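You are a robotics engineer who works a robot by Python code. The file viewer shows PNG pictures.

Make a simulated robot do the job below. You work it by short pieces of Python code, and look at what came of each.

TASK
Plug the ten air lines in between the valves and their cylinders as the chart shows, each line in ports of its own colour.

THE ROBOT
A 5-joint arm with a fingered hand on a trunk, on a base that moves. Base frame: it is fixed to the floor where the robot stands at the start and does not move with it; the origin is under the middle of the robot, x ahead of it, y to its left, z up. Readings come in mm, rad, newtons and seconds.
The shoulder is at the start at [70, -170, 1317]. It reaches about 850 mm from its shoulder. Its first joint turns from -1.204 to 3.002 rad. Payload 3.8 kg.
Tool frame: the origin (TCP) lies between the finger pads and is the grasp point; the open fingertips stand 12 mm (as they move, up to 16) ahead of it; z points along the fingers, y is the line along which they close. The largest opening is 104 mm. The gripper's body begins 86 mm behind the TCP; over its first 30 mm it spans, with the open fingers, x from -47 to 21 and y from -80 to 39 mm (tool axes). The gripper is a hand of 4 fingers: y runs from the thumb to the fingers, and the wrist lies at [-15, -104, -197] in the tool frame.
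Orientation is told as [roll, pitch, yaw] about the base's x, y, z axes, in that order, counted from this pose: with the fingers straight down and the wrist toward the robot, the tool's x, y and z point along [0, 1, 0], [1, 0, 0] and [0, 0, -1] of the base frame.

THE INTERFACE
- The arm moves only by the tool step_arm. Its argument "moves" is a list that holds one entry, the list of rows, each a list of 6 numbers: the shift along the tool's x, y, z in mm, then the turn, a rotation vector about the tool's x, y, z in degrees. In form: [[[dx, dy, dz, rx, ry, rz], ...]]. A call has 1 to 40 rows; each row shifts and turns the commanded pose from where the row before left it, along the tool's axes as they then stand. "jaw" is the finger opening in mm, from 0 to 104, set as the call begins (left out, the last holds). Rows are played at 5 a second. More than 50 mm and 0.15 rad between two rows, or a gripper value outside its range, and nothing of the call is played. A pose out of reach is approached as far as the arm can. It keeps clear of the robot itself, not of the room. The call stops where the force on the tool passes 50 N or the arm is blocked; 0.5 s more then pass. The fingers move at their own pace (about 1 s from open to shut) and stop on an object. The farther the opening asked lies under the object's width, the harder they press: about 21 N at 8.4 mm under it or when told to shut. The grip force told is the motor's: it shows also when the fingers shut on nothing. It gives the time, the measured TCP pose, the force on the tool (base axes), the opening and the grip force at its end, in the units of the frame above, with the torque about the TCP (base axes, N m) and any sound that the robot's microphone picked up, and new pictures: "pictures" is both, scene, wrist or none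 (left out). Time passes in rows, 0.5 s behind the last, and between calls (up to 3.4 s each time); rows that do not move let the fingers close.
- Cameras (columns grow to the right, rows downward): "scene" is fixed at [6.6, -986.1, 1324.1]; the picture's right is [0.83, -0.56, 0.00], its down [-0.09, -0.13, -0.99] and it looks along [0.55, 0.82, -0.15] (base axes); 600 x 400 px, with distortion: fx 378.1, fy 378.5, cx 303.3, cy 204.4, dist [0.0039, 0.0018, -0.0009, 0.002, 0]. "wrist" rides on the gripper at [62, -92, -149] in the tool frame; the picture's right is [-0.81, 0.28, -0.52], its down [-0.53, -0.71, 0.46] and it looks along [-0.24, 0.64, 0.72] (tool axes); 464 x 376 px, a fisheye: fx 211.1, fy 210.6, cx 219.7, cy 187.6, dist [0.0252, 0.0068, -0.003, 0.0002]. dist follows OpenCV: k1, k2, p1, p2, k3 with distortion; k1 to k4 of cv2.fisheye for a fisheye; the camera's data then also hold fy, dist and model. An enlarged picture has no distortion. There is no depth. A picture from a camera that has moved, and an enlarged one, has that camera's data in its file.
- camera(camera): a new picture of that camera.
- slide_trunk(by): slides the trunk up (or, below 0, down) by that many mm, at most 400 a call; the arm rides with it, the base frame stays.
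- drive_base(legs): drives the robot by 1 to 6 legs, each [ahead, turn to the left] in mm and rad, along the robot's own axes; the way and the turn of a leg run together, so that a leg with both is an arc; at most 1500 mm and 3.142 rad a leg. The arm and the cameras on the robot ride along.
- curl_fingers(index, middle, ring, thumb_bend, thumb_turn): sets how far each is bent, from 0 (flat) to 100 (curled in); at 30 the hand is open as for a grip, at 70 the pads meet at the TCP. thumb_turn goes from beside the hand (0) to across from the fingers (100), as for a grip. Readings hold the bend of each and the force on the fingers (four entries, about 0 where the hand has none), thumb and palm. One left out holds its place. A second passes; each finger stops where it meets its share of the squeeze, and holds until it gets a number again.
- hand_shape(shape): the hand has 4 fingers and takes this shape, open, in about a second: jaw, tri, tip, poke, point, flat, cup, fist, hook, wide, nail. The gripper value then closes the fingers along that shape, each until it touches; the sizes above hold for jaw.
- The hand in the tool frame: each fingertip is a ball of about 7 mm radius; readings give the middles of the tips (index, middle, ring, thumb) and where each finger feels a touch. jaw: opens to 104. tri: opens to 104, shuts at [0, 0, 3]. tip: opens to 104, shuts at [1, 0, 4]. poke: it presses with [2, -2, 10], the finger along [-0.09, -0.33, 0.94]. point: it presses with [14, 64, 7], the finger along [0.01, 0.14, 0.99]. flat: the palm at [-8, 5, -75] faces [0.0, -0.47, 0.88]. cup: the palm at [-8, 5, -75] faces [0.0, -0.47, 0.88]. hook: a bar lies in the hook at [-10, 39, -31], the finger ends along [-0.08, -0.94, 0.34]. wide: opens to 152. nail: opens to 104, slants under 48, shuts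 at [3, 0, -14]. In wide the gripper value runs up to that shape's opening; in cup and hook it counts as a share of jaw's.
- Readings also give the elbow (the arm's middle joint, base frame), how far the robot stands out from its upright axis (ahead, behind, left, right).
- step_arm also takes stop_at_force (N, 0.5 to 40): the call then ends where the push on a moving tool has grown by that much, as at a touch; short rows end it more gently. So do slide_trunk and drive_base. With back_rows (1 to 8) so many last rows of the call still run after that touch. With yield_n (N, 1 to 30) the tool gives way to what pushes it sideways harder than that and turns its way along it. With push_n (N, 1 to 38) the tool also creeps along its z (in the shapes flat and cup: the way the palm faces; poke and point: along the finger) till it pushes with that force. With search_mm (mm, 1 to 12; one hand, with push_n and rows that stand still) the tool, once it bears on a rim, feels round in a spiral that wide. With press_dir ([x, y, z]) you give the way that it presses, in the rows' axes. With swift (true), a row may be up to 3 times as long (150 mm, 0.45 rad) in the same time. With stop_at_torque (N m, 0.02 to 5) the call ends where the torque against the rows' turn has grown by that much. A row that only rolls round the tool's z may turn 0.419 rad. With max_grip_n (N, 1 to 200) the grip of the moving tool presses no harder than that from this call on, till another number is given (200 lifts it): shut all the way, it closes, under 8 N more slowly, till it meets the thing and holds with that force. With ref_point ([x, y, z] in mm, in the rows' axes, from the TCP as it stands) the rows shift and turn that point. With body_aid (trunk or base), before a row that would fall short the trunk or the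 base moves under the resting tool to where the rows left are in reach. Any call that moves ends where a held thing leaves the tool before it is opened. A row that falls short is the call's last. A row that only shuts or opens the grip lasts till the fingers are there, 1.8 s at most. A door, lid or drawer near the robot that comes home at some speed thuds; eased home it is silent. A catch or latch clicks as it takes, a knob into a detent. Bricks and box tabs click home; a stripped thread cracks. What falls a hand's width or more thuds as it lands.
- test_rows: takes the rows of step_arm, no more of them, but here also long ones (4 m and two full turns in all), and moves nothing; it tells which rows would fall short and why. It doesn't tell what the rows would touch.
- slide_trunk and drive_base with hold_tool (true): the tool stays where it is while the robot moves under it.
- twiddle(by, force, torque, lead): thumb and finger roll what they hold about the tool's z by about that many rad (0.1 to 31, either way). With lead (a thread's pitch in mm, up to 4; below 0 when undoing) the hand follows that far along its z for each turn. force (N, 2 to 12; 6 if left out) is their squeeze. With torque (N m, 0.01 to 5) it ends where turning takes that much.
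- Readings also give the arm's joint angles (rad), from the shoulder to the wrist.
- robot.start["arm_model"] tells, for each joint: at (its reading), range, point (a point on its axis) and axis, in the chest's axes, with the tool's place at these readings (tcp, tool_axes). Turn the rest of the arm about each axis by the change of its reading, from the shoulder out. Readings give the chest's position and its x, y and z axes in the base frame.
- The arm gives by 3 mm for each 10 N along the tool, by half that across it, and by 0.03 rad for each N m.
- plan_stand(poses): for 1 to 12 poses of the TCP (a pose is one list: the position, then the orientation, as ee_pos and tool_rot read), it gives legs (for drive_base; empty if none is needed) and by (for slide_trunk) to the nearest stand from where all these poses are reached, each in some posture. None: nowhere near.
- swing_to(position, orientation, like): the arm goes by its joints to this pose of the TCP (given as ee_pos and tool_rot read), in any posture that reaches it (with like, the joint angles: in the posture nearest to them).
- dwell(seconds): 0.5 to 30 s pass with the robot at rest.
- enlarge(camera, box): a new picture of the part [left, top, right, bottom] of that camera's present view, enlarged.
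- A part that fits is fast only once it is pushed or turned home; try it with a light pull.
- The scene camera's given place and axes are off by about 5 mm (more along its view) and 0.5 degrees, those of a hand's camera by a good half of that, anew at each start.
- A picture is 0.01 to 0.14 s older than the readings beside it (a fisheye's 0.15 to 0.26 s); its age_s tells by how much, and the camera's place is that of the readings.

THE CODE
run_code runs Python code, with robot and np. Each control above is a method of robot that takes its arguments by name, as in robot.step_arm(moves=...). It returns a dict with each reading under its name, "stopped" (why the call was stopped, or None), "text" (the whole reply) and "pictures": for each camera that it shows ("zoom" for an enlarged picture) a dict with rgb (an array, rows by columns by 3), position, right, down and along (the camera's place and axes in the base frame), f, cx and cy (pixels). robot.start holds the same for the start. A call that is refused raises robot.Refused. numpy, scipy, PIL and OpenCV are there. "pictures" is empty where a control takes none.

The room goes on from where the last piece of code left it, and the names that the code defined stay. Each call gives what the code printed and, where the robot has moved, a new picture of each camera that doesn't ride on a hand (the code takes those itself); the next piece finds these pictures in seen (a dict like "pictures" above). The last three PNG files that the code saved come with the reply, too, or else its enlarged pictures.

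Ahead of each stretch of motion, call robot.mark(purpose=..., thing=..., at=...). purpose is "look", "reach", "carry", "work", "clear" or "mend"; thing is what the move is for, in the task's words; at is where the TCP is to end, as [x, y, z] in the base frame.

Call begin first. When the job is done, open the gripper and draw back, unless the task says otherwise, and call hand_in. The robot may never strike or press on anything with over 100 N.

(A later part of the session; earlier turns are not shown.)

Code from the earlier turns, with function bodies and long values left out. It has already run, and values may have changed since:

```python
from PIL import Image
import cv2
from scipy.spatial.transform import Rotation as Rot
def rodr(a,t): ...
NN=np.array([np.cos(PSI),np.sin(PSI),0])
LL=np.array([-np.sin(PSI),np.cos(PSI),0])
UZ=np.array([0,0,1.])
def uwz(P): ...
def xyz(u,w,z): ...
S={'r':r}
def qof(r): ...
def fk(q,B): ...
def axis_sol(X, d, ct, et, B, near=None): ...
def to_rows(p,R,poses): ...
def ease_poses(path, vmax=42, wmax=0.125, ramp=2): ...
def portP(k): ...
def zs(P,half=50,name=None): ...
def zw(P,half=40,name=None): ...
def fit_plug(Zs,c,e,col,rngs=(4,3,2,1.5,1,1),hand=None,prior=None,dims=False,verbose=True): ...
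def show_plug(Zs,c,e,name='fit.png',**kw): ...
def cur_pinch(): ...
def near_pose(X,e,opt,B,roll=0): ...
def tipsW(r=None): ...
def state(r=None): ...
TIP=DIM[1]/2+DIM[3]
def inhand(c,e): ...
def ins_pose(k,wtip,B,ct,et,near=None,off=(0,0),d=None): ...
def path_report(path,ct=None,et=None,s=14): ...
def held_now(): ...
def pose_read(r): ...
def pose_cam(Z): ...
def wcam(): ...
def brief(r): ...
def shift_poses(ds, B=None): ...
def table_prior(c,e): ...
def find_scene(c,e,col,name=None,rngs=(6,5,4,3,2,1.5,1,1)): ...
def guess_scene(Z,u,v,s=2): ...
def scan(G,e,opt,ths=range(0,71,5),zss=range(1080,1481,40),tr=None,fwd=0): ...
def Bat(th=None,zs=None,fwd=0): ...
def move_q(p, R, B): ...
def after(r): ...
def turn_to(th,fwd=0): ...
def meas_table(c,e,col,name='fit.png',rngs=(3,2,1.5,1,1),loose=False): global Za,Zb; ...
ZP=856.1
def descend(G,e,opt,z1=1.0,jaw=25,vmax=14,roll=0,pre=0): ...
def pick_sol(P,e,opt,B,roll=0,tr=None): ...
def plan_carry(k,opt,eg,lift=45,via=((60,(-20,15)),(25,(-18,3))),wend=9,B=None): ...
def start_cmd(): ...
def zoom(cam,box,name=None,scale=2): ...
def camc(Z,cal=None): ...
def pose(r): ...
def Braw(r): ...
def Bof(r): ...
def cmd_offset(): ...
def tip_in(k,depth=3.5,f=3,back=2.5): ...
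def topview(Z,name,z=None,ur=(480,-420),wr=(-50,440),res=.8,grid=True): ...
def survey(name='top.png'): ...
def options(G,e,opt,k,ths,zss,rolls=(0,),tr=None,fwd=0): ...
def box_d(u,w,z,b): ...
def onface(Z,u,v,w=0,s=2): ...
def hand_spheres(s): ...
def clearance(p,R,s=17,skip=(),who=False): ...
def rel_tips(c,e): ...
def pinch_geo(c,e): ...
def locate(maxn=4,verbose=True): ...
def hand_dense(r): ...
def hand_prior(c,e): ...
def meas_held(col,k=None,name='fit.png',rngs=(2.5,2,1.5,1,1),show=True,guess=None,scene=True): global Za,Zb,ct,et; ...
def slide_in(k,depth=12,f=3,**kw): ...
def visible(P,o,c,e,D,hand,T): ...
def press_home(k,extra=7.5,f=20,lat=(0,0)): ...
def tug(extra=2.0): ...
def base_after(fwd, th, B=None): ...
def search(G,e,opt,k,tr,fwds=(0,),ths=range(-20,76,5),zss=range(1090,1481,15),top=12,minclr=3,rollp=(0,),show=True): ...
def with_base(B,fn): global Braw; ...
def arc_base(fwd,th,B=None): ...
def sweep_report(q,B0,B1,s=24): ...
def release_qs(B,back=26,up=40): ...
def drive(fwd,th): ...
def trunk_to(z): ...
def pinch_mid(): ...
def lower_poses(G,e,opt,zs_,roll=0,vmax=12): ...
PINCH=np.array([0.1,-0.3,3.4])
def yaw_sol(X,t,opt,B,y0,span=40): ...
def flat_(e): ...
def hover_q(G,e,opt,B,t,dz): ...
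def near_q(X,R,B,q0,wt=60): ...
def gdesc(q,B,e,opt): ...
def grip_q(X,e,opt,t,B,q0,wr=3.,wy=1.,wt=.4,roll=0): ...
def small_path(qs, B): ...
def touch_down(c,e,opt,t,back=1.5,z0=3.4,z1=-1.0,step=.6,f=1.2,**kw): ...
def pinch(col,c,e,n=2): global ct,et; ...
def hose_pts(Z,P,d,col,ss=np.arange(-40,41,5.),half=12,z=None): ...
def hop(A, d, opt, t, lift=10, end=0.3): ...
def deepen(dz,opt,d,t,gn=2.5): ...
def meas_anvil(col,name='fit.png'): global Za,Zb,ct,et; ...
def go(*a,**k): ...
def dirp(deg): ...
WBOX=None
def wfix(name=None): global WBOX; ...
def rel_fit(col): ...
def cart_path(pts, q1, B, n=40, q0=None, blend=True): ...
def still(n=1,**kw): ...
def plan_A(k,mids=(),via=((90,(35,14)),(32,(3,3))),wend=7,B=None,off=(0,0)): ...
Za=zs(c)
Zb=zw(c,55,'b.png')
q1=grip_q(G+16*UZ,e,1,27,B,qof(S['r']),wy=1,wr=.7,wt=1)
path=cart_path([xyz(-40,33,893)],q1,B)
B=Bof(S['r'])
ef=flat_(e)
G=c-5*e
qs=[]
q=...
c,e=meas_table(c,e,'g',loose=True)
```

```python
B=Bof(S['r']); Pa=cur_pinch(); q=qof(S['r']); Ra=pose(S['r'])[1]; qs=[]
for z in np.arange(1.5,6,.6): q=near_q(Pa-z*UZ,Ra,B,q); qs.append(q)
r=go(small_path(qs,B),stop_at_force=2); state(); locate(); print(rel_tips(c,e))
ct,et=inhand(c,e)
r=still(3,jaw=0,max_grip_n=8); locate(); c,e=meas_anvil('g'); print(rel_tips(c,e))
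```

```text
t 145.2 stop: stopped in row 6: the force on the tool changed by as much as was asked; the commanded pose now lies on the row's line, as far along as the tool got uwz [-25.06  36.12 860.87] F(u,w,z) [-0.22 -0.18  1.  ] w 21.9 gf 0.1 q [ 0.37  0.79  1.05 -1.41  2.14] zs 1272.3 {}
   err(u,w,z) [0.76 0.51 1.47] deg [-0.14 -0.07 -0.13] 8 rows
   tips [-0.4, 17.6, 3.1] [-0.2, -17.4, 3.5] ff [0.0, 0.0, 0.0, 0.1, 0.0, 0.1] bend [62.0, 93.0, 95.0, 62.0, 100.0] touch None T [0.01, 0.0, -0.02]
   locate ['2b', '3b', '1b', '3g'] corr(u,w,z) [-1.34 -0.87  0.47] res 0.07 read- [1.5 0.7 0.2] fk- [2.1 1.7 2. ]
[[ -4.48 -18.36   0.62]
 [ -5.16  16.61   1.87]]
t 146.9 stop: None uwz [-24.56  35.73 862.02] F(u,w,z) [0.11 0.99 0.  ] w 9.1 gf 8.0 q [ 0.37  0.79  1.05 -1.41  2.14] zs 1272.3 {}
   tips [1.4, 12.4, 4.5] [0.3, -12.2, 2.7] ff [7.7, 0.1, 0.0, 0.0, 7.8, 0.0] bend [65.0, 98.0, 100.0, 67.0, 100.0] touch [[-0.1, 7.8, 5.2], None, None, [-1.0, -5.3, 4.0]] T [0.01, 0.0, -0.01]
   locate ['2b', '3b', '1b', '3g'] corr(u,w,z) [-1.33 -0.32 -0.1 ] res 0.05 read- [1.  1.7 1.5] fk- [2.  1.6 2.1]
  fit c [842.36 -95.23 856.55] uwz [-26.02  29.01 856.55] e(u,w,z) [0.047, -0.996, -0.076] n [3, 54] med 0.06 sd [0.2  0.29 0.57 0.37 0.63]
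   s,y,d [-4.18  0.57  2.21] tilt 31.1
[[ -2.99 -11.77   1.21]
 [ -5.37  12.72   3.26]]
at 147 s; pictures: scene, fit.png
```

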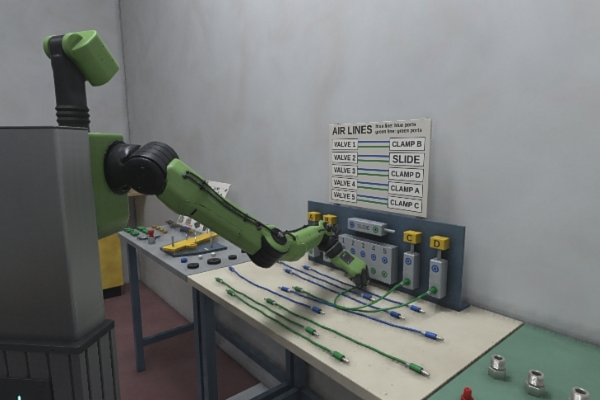

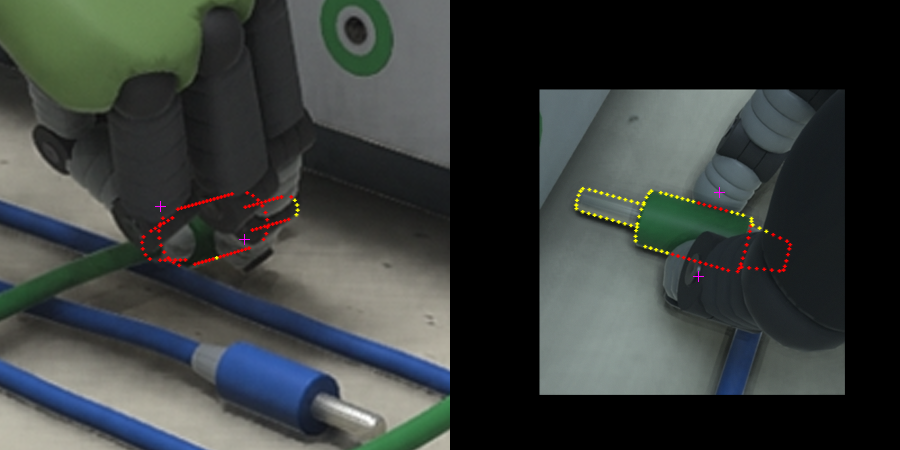

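```python
EXP=[]
def snap():
    Z=wfix(); EXP.append((S['r']['clock'],Z,S['r'])); return Z
snap()
B=Bof(S['r']); Pa=cur_pinch(); q=qof(S['r']); Ra=pose(S['r'])[1]; qs=[]
for z in (2.5,5): q=near_q(Pa+z*UZ,Ra,B,q); qs.append(q)
r=go(small_path(qs,B)); state(); snap()
for i in range(4):
    r=still(2); snap()
    if r['finger forces'][0]<2: break
def sheet(E,name,box=(20,150,400,360)):
    ims=[]
    for t_,Z,_ in E:
        a=Z['rgb']; s=a.shape[0]/464; a=cv2.resize(a,(464,464)); a=a[box[1]-50:box[3],box[0]:box[2]].copy(); cv2.putText(a,str(t_),(5,18),0,.6,(255,255,0),1)
        for y in range(0,a.shape[0],40): cv2.line(a,(0,y),(a.shape[1],y),(255,80,80),1)
        ims.append(a)
    while len(ims)%3: ims.append(ims[-1]*0)
    Image.fromarray(np.vstack([np.hstack(ims[i:i+3]) for i in range(0,len(ims),3)])).save(name)
sheet(EXP,'a.png')
```

```text
t 147.8 stop: None uwz [-24.13  35.18 867.24] F(u,w,z) [0.  0.  0.2] w 9.2 gf 8.1 q [ 0.37  0.8   1.07 -1.43  2.14] zs 1272.3 {}
   err(u,w,z) [ 1.77 -0.22  0.31] deg [ 0.04 -0.12 -0.09] 2 rows
   tips [1.4, 12.4, 4.5] [0.3, -12.2, 2.7] ff [7.6, 0.0, 0.0, 0.0, 7.7, 0.1] bend [65.0, 100.0, 100.0, 67.0, 100.0] touch [[-0.4, 8.8, 5.4], None, None, [-1.0, -6.4, 4.0]] T [0.0, -0.01, 0.0]
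t 148.5 stop: None uwz [-24.27  35.21 867.26] F(u,w,z) [-0.13  0.62  1.1 ] w 9.2 gf 7.4 q [ 0.37  0.8   1.07 -1.43  2.14] zs 1272.3 {}
   tips [1.4, 12.4, 4.5] [0.3, -12.2, 2.7] ff [7.5, 0.1, 0.0, 0.0, 7.8, 0.0] bend [65.0, 100.0, 100.0, 67.0, 100.0] touch [[0.7, 8.5, 4.8], None, None, [-0.8, -6.7, 3.8]] T [0.0, 0.0, -0.01]
t 149.0 stop: None uwz [-24.27  35.22 867.26] F(u,w,z) [-0.11  0.82 -0.7 ] w 9.2 gf 8.0 q [ 0.37  0.8   1.07 -1.43  2.14] zs 1272.3 {}
   tips [1.4, 12.4, 4.5] [0.3, -12.2, 2.7] ff [7.5, 0.0, 0.0, 0.1, 7.7, 0.1] bend [65.0, 100.0, 100.0, 67.0, 100.0] touch [[0.9, 7.8, 5.4], None, None, [-0.7, -6.2, 4.4]] T [0.02, -0.04, -0.01]
t 149.5 stop: None uwz [-24.26  35.21 867.25] F(u,w,z) [ 0.3  -0.03 -0.2 ] w 9.2 gf 8.3 q [ 0.37  0.8   1.07 -1.43  2.14] zs 1272.3 {}
   tips [1.4, 12.4, 4.5] [0.3, -12.2, 2.7] ff [7.5, 0.1, 0.0, 0.1, 7.6, 0.1] bend [65.0, 100.0, 100.0, 67.0, 100.0] touch [[-0.2, 7.8, 5.6], None, None, [-0.9, -5.8, 4.3]] T [0.03, -0.03, -0.03]
t 150.0 stop: None uwz [-24.26  35.22 867.25] F(u,w,z) [ 0.16  0.59 -0.4 ] w 9.2 gf 8.0 q [ 0.37  0.8   1.07 -1.43  2.14] zs 1272.3 {}
   tips [1.4, 12.4, 4.5] [0.3, -12.2, 2.7] ff [7.6, 0.0, 0.0, 0.0, 7.8, 0.0] bend [65.0, 100.0, 100.0, 67.0, 100.0] touch [[0.3, 7.9, 5.1], None, None, [-0.7, -6.2, 3.4]] T [0.02, 0.01, 0.0]
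at 150 s; pictures: scene, a.png
```

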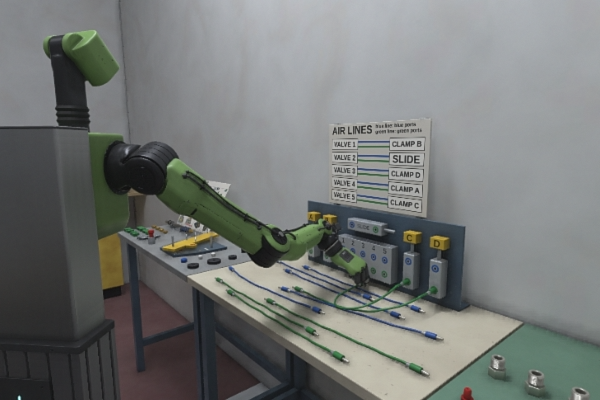

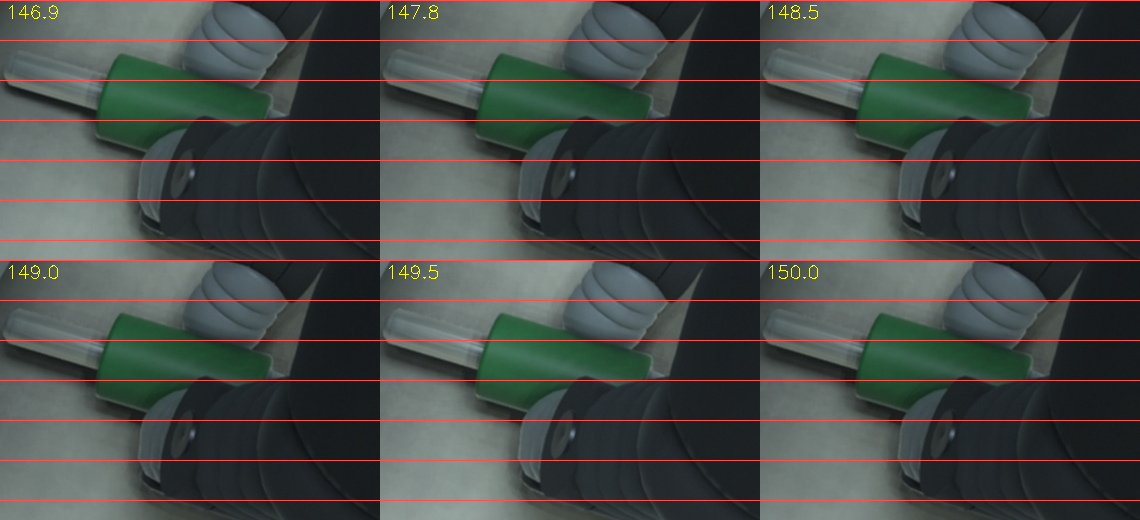

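```python
locate(); c,e=meas_held('g','5g',scene=False,show=False)
B=Bof(S['r']); q1=ins_pose('5g',7,B,ct,et)[1]
path=cart_path([xyz(-32,45,870),xyz(-70,49,898)],q1,B); path_report(path,ct,et)
robot.mark(purpose='carry',thing='green air line to valve 5',at=[float(x) for x in xyz(-92,17,906.4)])
r=go(ease_poses(path,vmax=25)); state(); snap(); locate(); c,e=meas_held('g','5g',scene=False)
```

```text
locate ['2b', '3b', '1b', '4b'] corr(u,w,z) [-1.32  0.25 -0.15] res 0.04 read- [0.6 1.7 1.8] fk- [2.1 2.2 2.1]
  fit c [842.17 -94.85 861.72] uwz [-25.63  29.15 861.72] e(u,w,z) [0.043, -0.997, -0.061] n [4, 55] med 0.08 sd [0.1  0.1  0.17 0.3  0.51]
   tilt 29.5 off-axis deg 4.0 pinch s,y,d [-4.08  0.47  2.3 ] TIP both [ 67.61  -1.46 -46.6 ] wrist only [ 67.81  -1.52 -46.3 ]
[[-24, -2, 860], [-30, 8, 865], [-37, 10, 870], [-46, 11, 877], [-56, 12, 885], [-65, 13, 892], [-75, 13, 898], [-84, 10, 903]]
min clr wall 31 table 20 plugs 60 tip w min -2 z min 860
t 151.7 stop: None uwz [-90.29  44.24 911.19] F(u,w,z) [ 0.39 -1.95 -0.7 ] w 9.2 gf 8.0 q [ 0.24  0.93  1.2  -1.52  2.2 ] zs 1272.3 {}
   err(u,w,z) [ 0.55  0.02 -0.57] deg [ 0.04  0.22 -0.27] 6 rows
   tips [1.4, 12.4, 4.5] [0.8, -11.1, 2.8] ff [7.5, 0.0, 0.0, 0.0, 7.9, 0.0] bend [65.0, 100.0, 100.0, 67.0, 100.0] touch [[0.5, 8.0, 4.9], None, None, [-0.4, -6.7, 3.6]] T [0.03, -0.02, 0.0]
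   locate ['Sg', '3b', '4b', '2b'] corr(u,w,z) [-0.39  0.38  0.8 ] res 0.06 read- [2.1 0.6 1.9] fk- [1.9 1.7 1.7]
  fit c [ 841.38 -161.6   906.33] uwz [-91.89  37.22 906.33] e(u,w,z) [-0.028, -0.981, 0.19] n [25, 53] med 0.05 sd [0.08 0.09 0.09 0.2  0.22]
   tilt 18.1 off-axis deg 11.4 pinch s,y,d [-4.03 -0.28  3.95] TIP both [-0.82  7.09  5.71] wrist only [-1.28  6.87  5.1 ]
at 154 s; pictures: scene, fit.png
```

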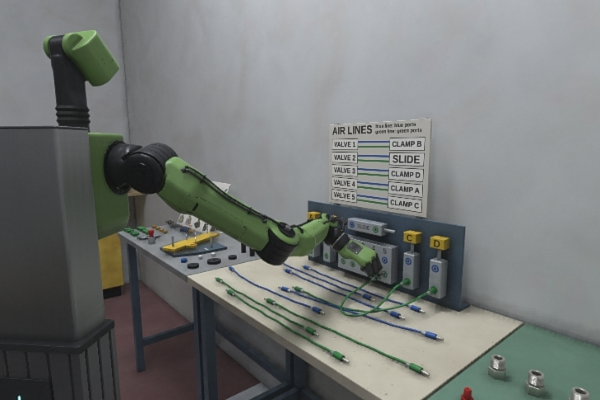

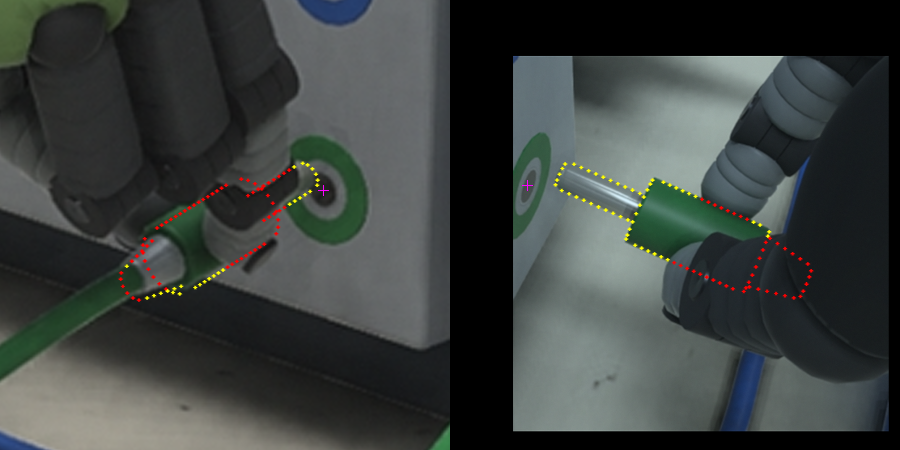

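```python
hd=hand_dense(S['r'])
Z1=EXP[-1][1]; Z1['corr']=S['r']['corr']; Z2=wfix(); Zs_=zs(c)
for Z in (Z1,Z2):
    c1,e1=fit_plug([Z],c,e,'g',hand=hd,rngs=(4,3,2,1.5,1,1),prior=hand_prior,verbose=False); a,b=inhand(c1,e1); print(Z['age_s'],'tilt',round(np.degrees(np.arcsin(b[2])),1),np.round(pinch_geo(c1,e1),2),uwz(c1+e1*TIP)-[-92,0,906.4])
W=S['r']['pictures']['wrist']; a=cv2.resize(W['rgb'][WBOX[1]:WBOX[3],WBOX[0]:WBOX[2]],(464,464),interpolation=cv2.INTER_CUBIC)
Image.fromarray(np.hstack([a,cv2.resize(Z1['rgb'],(464,464)),cv2.resize(Z2['rgb'],(464,464))])).save('a.png')
```

```text
0.19 tilt 13.0 [-3.61  0.54  3.68] [2.23 7.97 8.94]
0.218 tilt 18.4 [-4.17  0.29  4.79] [-1.28  6.83  5.08]
at 154 s; pictures: a.png
```

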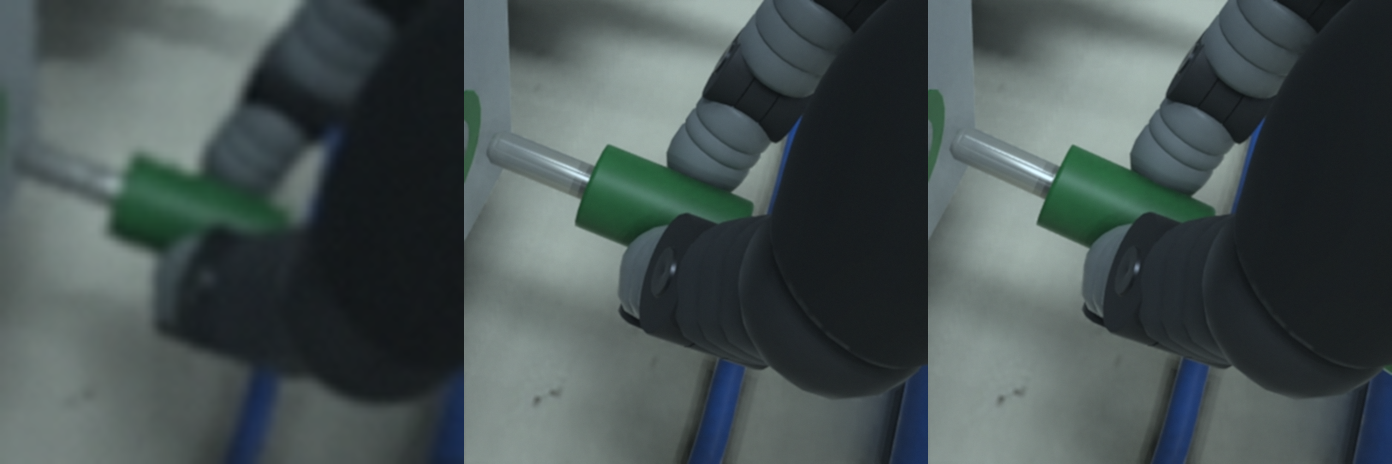

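```python
def enter_poses(k,depth=11,pre=.5,bias=0.,dz=0,du=0):
    # tip goes to the hole's mouth, the hand turning the plug onto the port's axis on the way in
    B=Bof(S['r']); c,e=held_now(); T0=c+e*TIP+dz*UZ+du*LL; P=portP(k); p,R=pose(S['r']); w0=uwz(T0)[1]
    out=R@np.array([-et[2]*np.sign(et[0]),0,abs(et[0])]); out-=NN*(out@NN); out/=np.linalg.norm(out)
    def sol(X,d):
        d=d/np.linalg.norm(d); s=axis_sol(X-dz*UZ-du*LL,d,ct+et*TIP,et,B); s.sort(key=lambda x:Rot.from_matrix(x[3]@R.T).magnitude()); return s[0]
    M=P-NN*2.5; n=max(1,int(np.ceil(np.linalg.norm(M-T0)/4.8))); L=[(T0+(M-T0)*(i+1)/n,e+(NN-e)*pre*(i+1)/n) for i in range(n)]
    L+=[(P+NN*.5,e+(NN-e)*(pre+(1-pre)*.35)),(P+NN*3.5,e+(NN-e)*(pre+(1-pre)*.75)),(P+NN*6.5,NN)]
    L+=[(P+NN*x+out*bias*f,NN) for x,f in ((6.5+(depth-6.5)/2,.5),(depth,1))]
    return [sol(*x)[2:] for x in L]
ct,et=inhand((c+c1)/2+.3*UZ,e)
ps=enter_poses('5g',pre=.0,dz=.4)
for p,R in ps: print(np.round(uwz(p+R@(ct+et*TIP))-[-92,0,906.4],1),np.round(clearance(p,R,10)),clearance(p,R,10,who=True))
B=Bof(S['r']); x=ins_pose('5g',-18,B,ct,et); print(np.degrees(x[0]),x[1],clearance(x[2],x[3],10),clearance(x[2],x[3],10,who=True))
print(np.round(to_rows(*pose(S['r']),ps),1))
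```

```text
[-0.6  4.7  2.6] [33. 63. 61.] (0, 7, 14)
[ 0.1  2.5 -0.4] [31. 61. 59.] (0, 7, 14)
[ 0.1 -0.5 -0.4] [28. 64. 58.] (0, 7, 14)
[ 0.1 -3.5 -0.4] [14. 68. 57.] (27, 7, 14)
[ 0.1 -6.5 -0.4] [ 5. 70. 56.] (27, 1, 14)
[ 0.1 -8.8 -0.4] [ 3. 69. 55.] (27, 1, 14)
[  0.1 -11.   -0.4] [ 1. 69. 54.] (27, 1, 14)
-2.0152078589186306 [ 0.55  0.89  0.86 -1.47  1.87] (-2.524460373229477, 69.33262925672909, 51.966361354347825) (27, 1, 14)
[[ 0.5 -0.9  3.5  0.4  0.   0.1]
 [ 0.5 -0.8  3.5  0.5  0.   0.2]
 [ 3.9  0.5 -0.7  0.2 -3.9 -0.8]
 [ 4.2  0.8 -1.2  0.8 -4.4 -0.7]
 [ 3.7  0.6 -0.5  1.1 -2.7 -0.2]
 [ 2.1  0.2  0.7  0.4  0.   0.1]
 [ 2.1  0.2  0.7  0.4  0.   0.1]]
at 154 s; pictures: none, as the robot has not moved
```

```python
def swivelled(tilt):
    # in-hand plug pose after swivelling about the pinch to the given tilt (deg)
    sg=np.sign(et[0]); a=np.radians(tilt)-np.arcsin(et[2]); Rr=rodr(np.array([0,-sg,0.]),a); s=(PINCH-ct)@et; X=ct+et*s
    return X+Rr@(ct-X),Rr@et
def enter_poses(k,depth=11,tilt=None,bias=0.,dz=0,du=0):
    B=Bof(S['r']); c,e=held_now(); T0=c+e*TIP+dz*UZ+du*LL; P=portP(k); p,R=pose(S['r']); t0=np.degrees(np.arcsin(et[2])); tilt=t0 if tilt is None else tilt
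    out=R@np.array([-et[2]*np.sign(et[0]),0,abs(et[0])]); out-=NN*(out@NN); out/=np.linalg.norm(out)
    def sol(X,f):
        d=e+(NN-e)*f; d=d/np.linalg.norm(d); a,b=swivelled(t0+(tilt-t0)*f); s=axis_sol(X-dz*UZ-du*LL,d,a+b*TIP,b,B); s.sort(key=lambda x:Rot.from_matrix(x[3]@R.T).magnitude()); return s[0]
    M=P-NN*2.5; n=max(1,int(np.ceil(np.linalg.norm(M-T0)/4.8))); L=[(T0+(M-T0)*(i+1)/n,0) for i in range(n)]
    L+=[(P+NN*.5,.05),(P+NN*3.5,.5),(P+NN*6.5,1)]+[(P+NN*x+out*bias*f,1) for x,f in ((6.5+(depth-6.5)/2,.5),(depth,1))]
    return [sol(*x)[2:] for x in L]
ps=enter_poses('5g',tilt=24,bias=.8,dz=.4); print(np.round(to_rows(*pose(S['r']),ps),1)); print(clearance(*ps[-1],10))
robot.mark(purpose='work',thing='green air line into valve 5',at=[float(x) for x in xyz(-92,17,906.4)])
r=go(ps,stop_at_force=4); state(); locate(); ct,et=swivelled(24); c,e=meas_held('g','5g',scene=False)
```

```text
[[ 0.5 -0.9  3.5  0.4  0.   0.1]
 [ 0.5 -0.8  3.5  0.5  0.   0.2]
 [ 2.8  0.1  1.1  0.3 -0.2 -0. ]
 [ 4.   0.7 -1.4  0.1 -2.4 -1. ]
 [ 4.4  0.8 -1.8  0.4 -2.6 -1.1]
 [ 1.9  0.2  1.3  0.3  0.   0.1]
 [ 1.9  0.2  1.3  0.3  0.   0.1]]
(17.640976515953618, 68.16719141304088, 54.396302407442434)
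t 155.8 stop: stopped in row 7: the force on the tool changed by as much as was asked; the commanded pose now lies on the row's line, as far along as the tool got uwz [-89.51  30.84 912.62] F(u,w,z) [ 0.1  -0.01  2.9 ] w 8.2 gf 5.2 q [ 0.37  0.91  1.05 -1.49  2.02] zs 1272.9 {}
   err(u,w,z) [ 1.03  3.96 -0.05] deg [-0.45  0.03  0.01] 7 rows
   tips [1.5, 6.9, 2.7] [0.1, -7.0, 0.6] ff [2.3, 0.1, 0.0, 0.0, 2.4, 0.0] bend [70.0, 100.0, 100.0, 67.0, 100.0] touch [[0.8, 3.2, 6.6], None, None, [-1.0, -3.1, 5.7]] T [0.01, -0.01, -0.04]
   locate ['Sg', '3b', '4b', '2b'] corr(u,w,z) [-1.63 -1.24  0.49] res 0.08 read- [1.6 2.  2.4] fk- [1.4 1.8 2.6]
  fit c [ 853.41 -160.47  901.05] uwz [-92.08  25.15 901.05] e(u,w,z) [0.004, -0.979, 0.203] n [38, 24] med 0.04 sd [0.12 0.12 0.11 0.33 0.31]
   tilt 13.3 off-axis deg 10.7 pinch s,y,d [-0.82 -0.08 11.38] TIP both [-0.05 -4.91  0.85] wrist only [-0.93 -5.2  -0.43]
at 156 s; pictures: scene, fit.png
```

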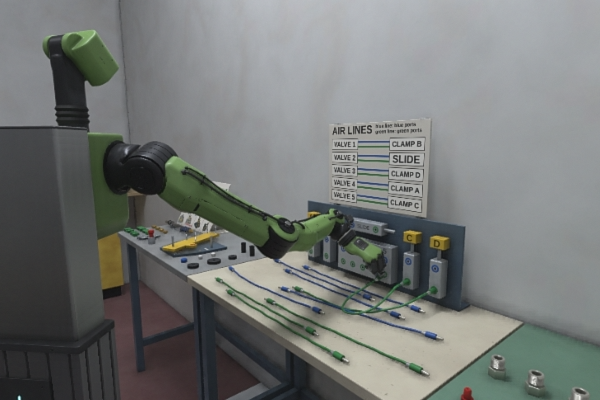

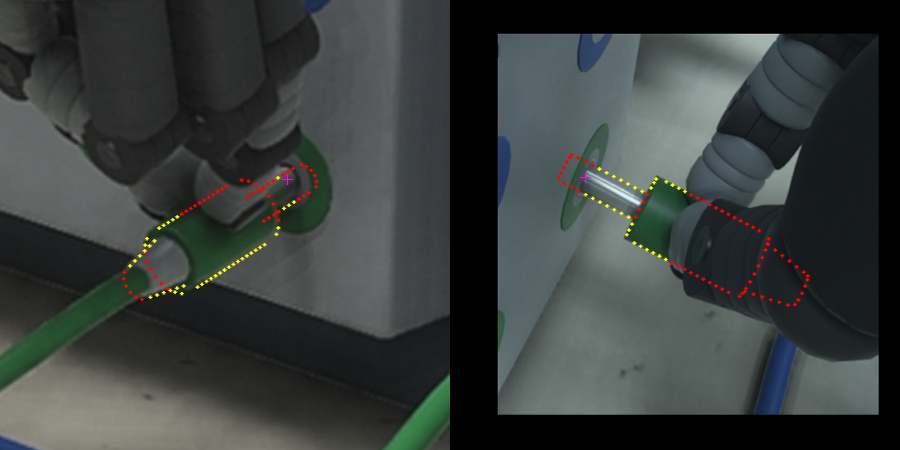

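```python
c=(c+xyz(-92.08,25.15,901.05))/2+.3*UZ; cP,eP=c.copy(),e.copy()
B=Bof(S['r']); Pa=cur_pinch(); X=c-2*e; X=X+LL*(-92-uwz(X)[0]); q=qof(S['r']); qs=[]
for f in (.1,.45,.8,1): q=grip_q(Pa+(X-Pa)*f,NN,1,26,B,q,wy=2,wr=.5,wt=1); qs.append(q)
print(gdesc(q,B,NN,1),np.round(uwz(Pa),1),np.round(uwz(X),1))
robot.mark(purpose='mend',thing='green plug in valve 5',at=[float(x) for x in X])
r=go([pose(S['r'])]+small_path(qs,B),jaw=22,max_grip_n=200); state(); locate()
def meas_port(c,e,col,k,name='fit.png'):
    global Za,Zb
    Za=zs(c); Zb=zw(c,39); hd=hand_dense(S['r']); P=portP(k)
    pr=lambda c,e: np.cross(P-c,e)/.6
    c,e=fit_plug([Za,Zb],c,e,col,hand=hd,rngs=(4,3,2,1.5,1,1),prior=pr); show_plug([Za,Zb],c,e,name=name,size=450,hand=hd,half_mm=45,extra=tipsW())
    print('   depth',round(-uwz(c+e*TIP)[1],1),'off-axis',round(np.degrees(np.arccos(e@NN)),1),'tips',rel_tips(c,e).round(1).tolist()); return c,e
c,e=meas_port(cP,eP,'g','5g')
```

```text
{'yaw': -0.1, 'roll': 3.4, 't': 26.0} [-91.2  28.2 910.1] [-92.   27.  900.6]
t 157.6 stop: None uwz [-89.97  27.04 902.14] F(u,w,z) [ 0.28 -0.23  0.5 ] w 23.8 gf 0.0 q [ 0.37  0.9   1.02 -1.46  2.1 ] zs 1272.1 {}
   err(u,w,z) [ 2.15 -1.56 -1.51] deg [ 0.05 -0.16  0.14] 5 rows
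   tips [0.1, 17.7, 4.2] [0.3, -19.3, 2.9] ff [0.1, 0.0, 0.0, 0.0, 0.1, 0.1] bend [61.0, 93.0, 95.0, 61.0, 100.0] touch None T [0.03, -0.01, 0.02]
   locate ['Sg', '3b', '4b', '5b'] corr(u,w,z) [-0.87  1.15  1.2 ] res 0.06 read- [2.8 0.7 0.9] fk- [1.  1.4 0.8]
  fit c [ 852.62 -159.07  903.33] uwz [-90.6   25.78 903.33] e(u,w,z) [-0.043, -0.993, 0.107] n [14, 54] med 0.01 sd [0.1  0.07 0.08 0.26 0.34]
   depth 4.7 off-axis 6.6 tips [[0.1, -18.1, -2.7], [-2.1, 18.9, -3.4]]
at 158 s; pictures: scene, fit.png
```

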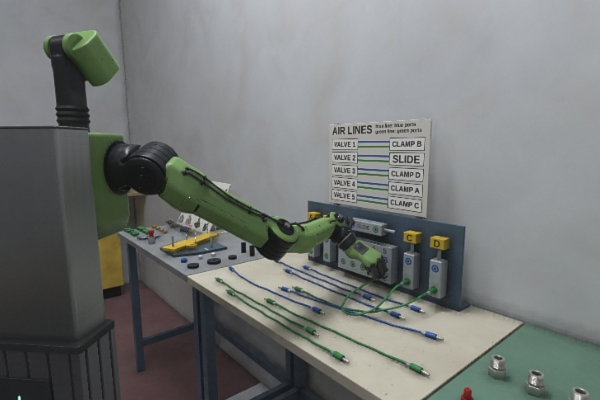

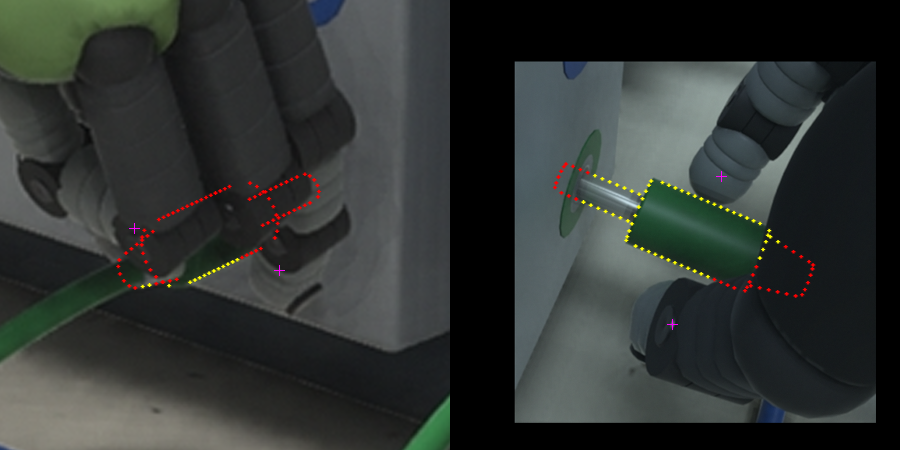

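```python
B=Bof(S['r']); Pa=cur_pinch(); q=near_q(Pa+2.6*UZ-1.0*NN,pose(S['r'])[1],B,qof(S['r'])); ps=small_path([q],B)
r=go(ps*4,jaw=0,max_grip_n=200); state(); locate(); c,e=meas_port(c,e,'g','5g'); ct,et=inhand(c,e); print(pinch_geo(c,e))
```

```text
t 158.9 stop: None uwz [-89.66  30.88 904.85] F(u,w,z) [-0.3   0.03  0.5 ] w 11.4 gf 21.4 q [ 0.37  0.9   1.03 -1.47  2.1 ] zs 1272.1 {}
   err(u,w,z) [ 1.13  1.74 -1.07] deg [0.08 0.13 0.04] 4 rows
   tips [1.3, 11.0, 4.2] [0.8, -12.7, 2.4] ff [18.9, 0.1, 0.1, 0.0, 18.8, 0.1] bend [67.0, 95.0, 97.0, 65.0, 100.0] touch [[1.2, 7.1, 2.7], None, None, [0.9, -6.7, 2.4]] T [0.04, 0.02, 0.01]
   locate ['Sg', '3b', '4b', '5b'] corr(u,w,z) [-1.35 -1.93  0.27] res 0.08 read- [1.5 1.4 0.9] fk- [1.3 0.5 1.9]
  fit c [ 852.26 -159.29  904.29] uwz [-90.78  26.16 904.29] e(u,w,z) [-0.039, -0.996, 0.075] n [11, 42] med 0.01 sd [0.1  0.1  0.12 0.29 0.37]
   depth 4.4 off-axis 4.9 tips [[0.7, -11.3, -1.8], [-1.5, 12.4, -1.7]]
(np.float64(-0.4081198022255254), np.float64(0.6832692551672828), np.float64(-1.7393600842644432))
at 159 s; pictures: scene, fit.png
```

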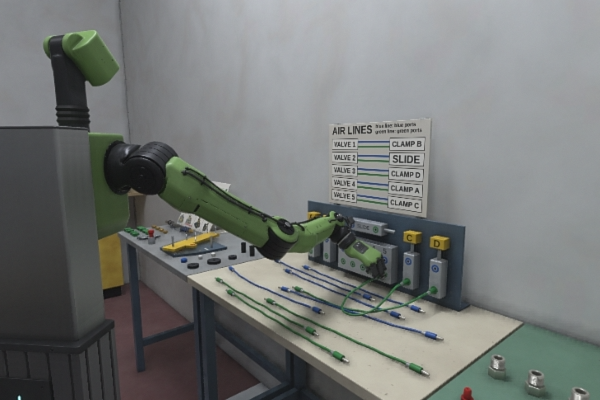

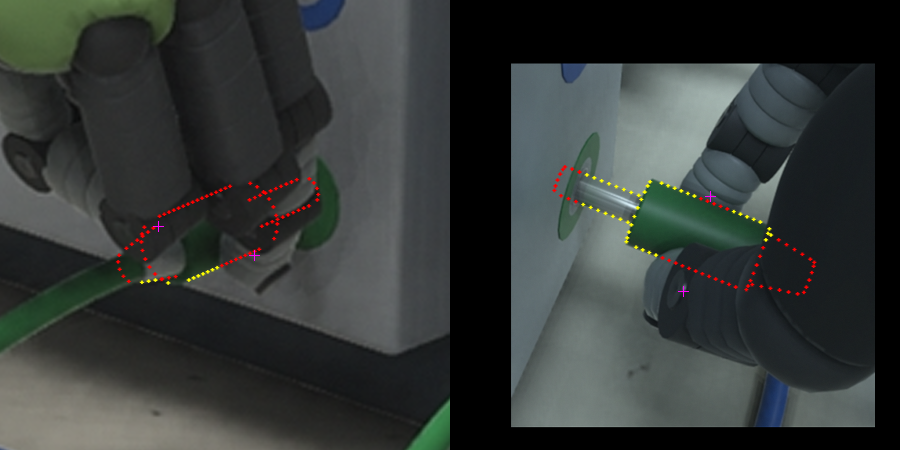

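```python
robot.mark(purpose='work',thing='green plug in valve 5',at=[float(x) for x in xyz(-92,14,906.4)])
r=press_home('5g',lat=(-1.1,2.6)); print([l for l in r['text'].split('\n') if 'heard' in l or 'snap' in l])
```

```text
t 161.0 stop: None uwz [-91.74  12.28 907.76] F(u,w,z) [ 3.15 16.76 -1.3 ] w 9.2 gf 21.3 q [ 0.48  0.89  0.89 -1.4   2.04] zs 1272.8 {}
   err(u,w,z) [0.28 4.94 0.13] deg [-0.29  0.3  -0.3 ] 7 rows
   tips [0.3, 10.0, 4.4] [-5.6, -10.9, 2.4] ff [17.3, 0.0, 0.1, 0.0, 20.2, 0.0] bend [67.0, 100.0, 100.0, 65.0, 100.0] touch [[1.2, 8.2, 2.9], None, None, [-4.3, -7.0, 1.2]] T [0.03, 0.05, -0.13]
[]
at 161 s; pictures: scene
```

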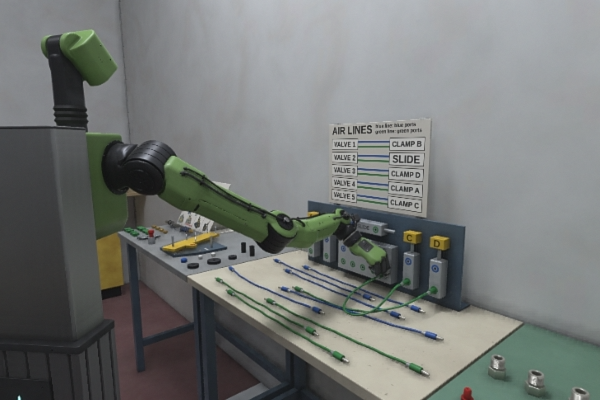

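```python
locate(); c,e=meas_port(xyz(-92,14,906.4),NN,'g','5g'); Zb=zw(portP('5g'),39,'b.png')
```

```text
locate ['4b', '3b', '5b', '3g'] corr(u,w,z) [-1.29  1.3   0.08] res 0.03 read- [2.7 0.7 1.5] fk- [0.8 1.1 0.2]
  fit c [ 861.36 -160.55  906.3 ] uwz [-93.03  17.25 906.3 ] e(u,w,z) [0.032, -0.999, -0.0] n [13, 22] med 0.02 sd [0.1  0.1  0.11 0.34 0.39]
   depth 13.4 off-axis 1.8 tips [[5.4, -10.2, -2.2], [-0.1, 10.9, -3.2]]
at 161 s; pictures: fit.png, b.png
```

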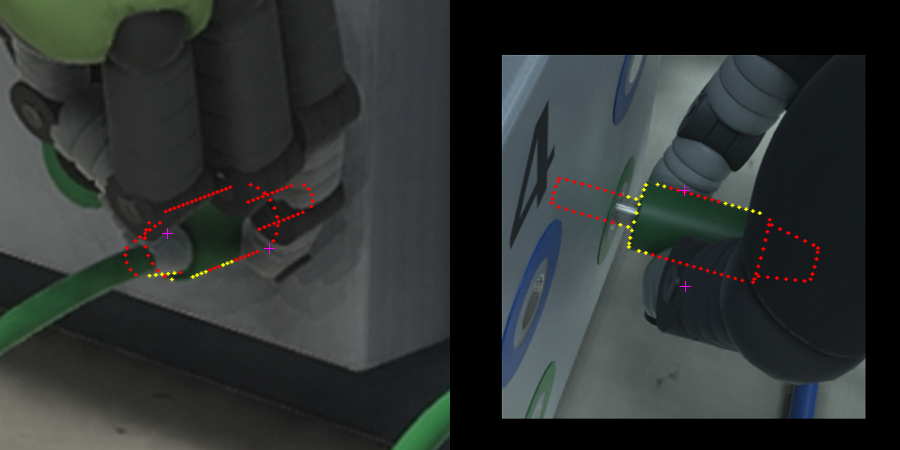

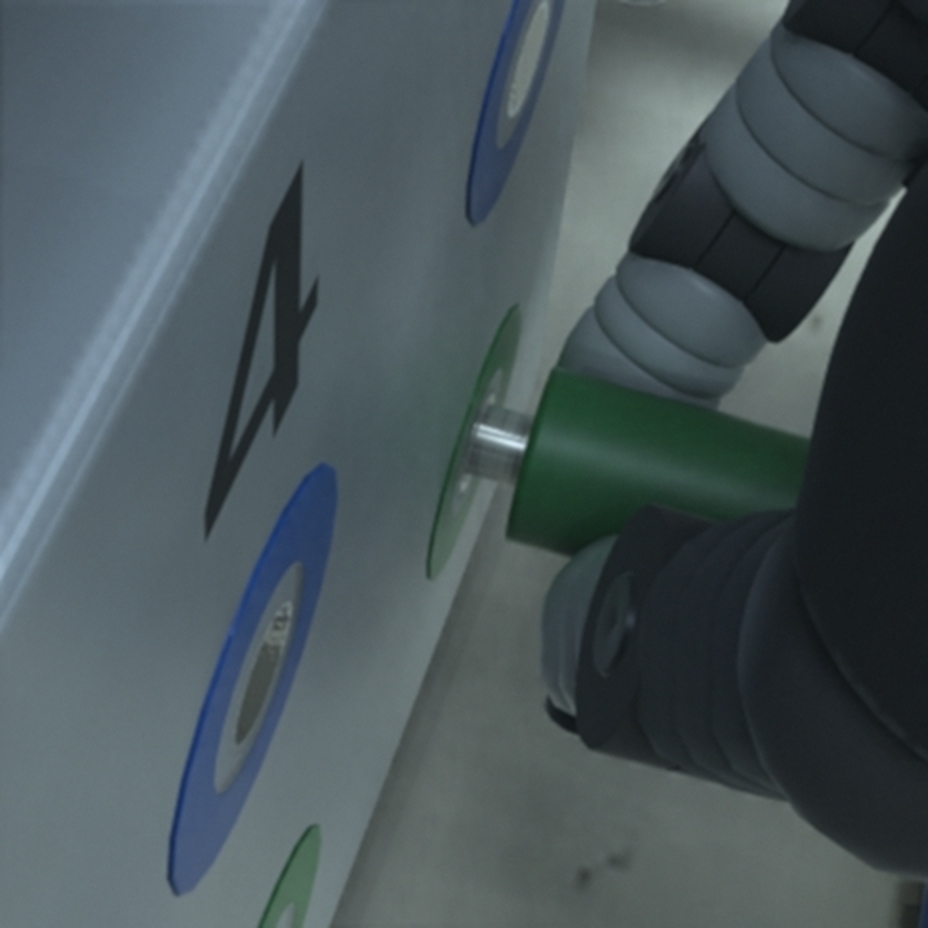

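```python
ct,et=inhand(c,e)
r=go(shift_poses([(.5,-1.4,0),(.9,-2.8,0),(.9,-4.2,0)]),stop_at_force=8); state(); locate(); c,e=meas_port(xyz(-92,14,906.4),NN,'g','5g')
```

```text
t 161.9 stop: None uwz [-91.56   8.9  908.11] F(u,w,z) [ 1.13 16.68 -0.3 ] w 9.2 gf 21.1 q [ 0.5   0.89  0.86 -1.38  2.03] zs 1272.3 {'heard': 'snap'}
   err(u,w,z) [ 0.58 -0.56  0.28] deg [-0.05  0.01 -0.08] 3 rows
   tips [0.3, 10.0, 4.4] [-7.0, -10.9, 0.3] ff [23.8, 0.0, 0.0, 0.0, 19.0, 0.2] bend [67.0, 100.0, 100.0, 65.0, 100.0] touch [[1.2, 7.4, 5.0], None, None, [-6.2, -7.6, -0.1]] T [0.0, 0.08, -0.16]
   locate [] corr(u,w,z) [-0.49 -0.91  0.38] res None read- [0.9 0.1 0.6] fk- [ 0.  -0.4 -0.2]
  fit c [ 864.99 -159.69  906.27] uwz [-92.57  13.56 906.27] e(u,w,z) [0.034, -0.999, -0.0] n [19, 11] med 0.02 sd [0.12 0.12 0.11 0.48 0.44]
   depth 17.1 off-axis 1.9 tips [[7.4, -9.7, -1.6], [-0.2, 11.5, -1.1]]
at 162 s; pictures: scene, fit.png
```

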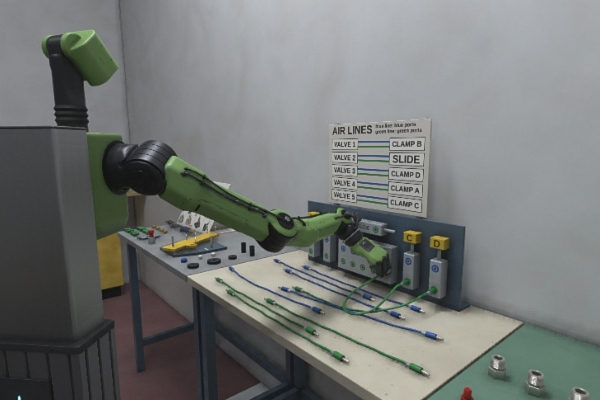

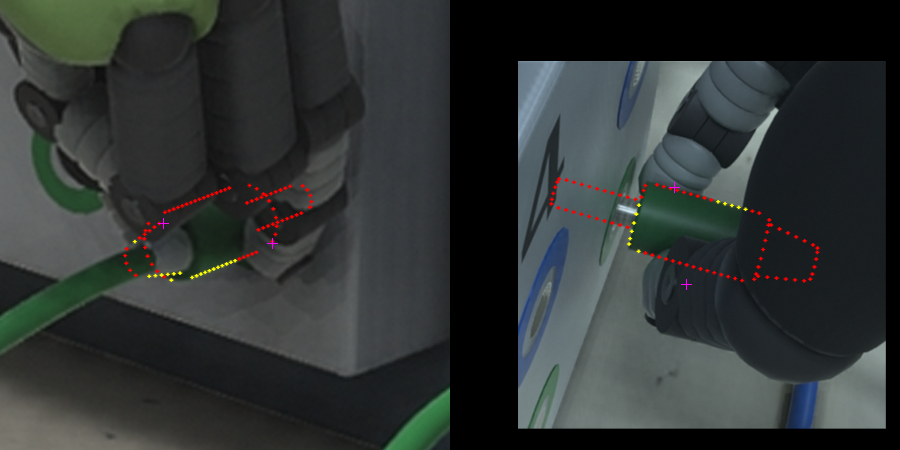

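```python
ct,et=inhand(c,e); Z0=zw(portP('5g'),25,'a.png')
r=tug(2.0); locate(); c,e=meas_port(xyz(-92,13,906.4),NN,'g','5g'); Zb=zw(portP('5g'),25,'b.png')
```

```text
t 162.8 stop: None uwz [-91.7   13.73 908.06] F(u,w,z) [-1.7  -8.16 -1.5 ] w 9.4 gf 20.7 q [ 0.44  0.9   0.95 -1.42  2.06] zs 1271.9 {}
   err(u,w,z) [ 0.26 -6.27 -0.41] deg [ 0.44 -0.49  0.5 ] 4 rows
   tips [3.1, 9.8, 5.0] [-3.2, -12.0, 2.2] ff [18.3, 0.0, 0.0, 0.1, 17.7, 0.0] bend [67.0, 100.0, 100.0, 65.0, 100.0] touch [[1.8, 6.0, 3.1], None, None, [-3.2, -7.0, 1.2]] T [-0.03, -0.01, -0.02]
   locate ['Sg', '4b', '3b', '4g'] corr(u,w,z) [-0.77 -1.66  0.54] res 0.27 read- [1.5 1.4 0.4] fk- [0.2 0.5 1.7]
  fit c [ 867.86 -159.24  907.06] uwz [-92.43  10.65 907.06] e(u,w,z) [0.006, -1.0, -0.02] n [4, 11] med 0.01 sd [0.29 0.13 0.19 1.01 1.48]
   depth 20.0 off-axis 1.2 tips [[3.6, -9.7, -1.3], [-3.3, 12.1, -2.4]]
at 163 s; pictures: scene, a.png, fit.png, b.png
```

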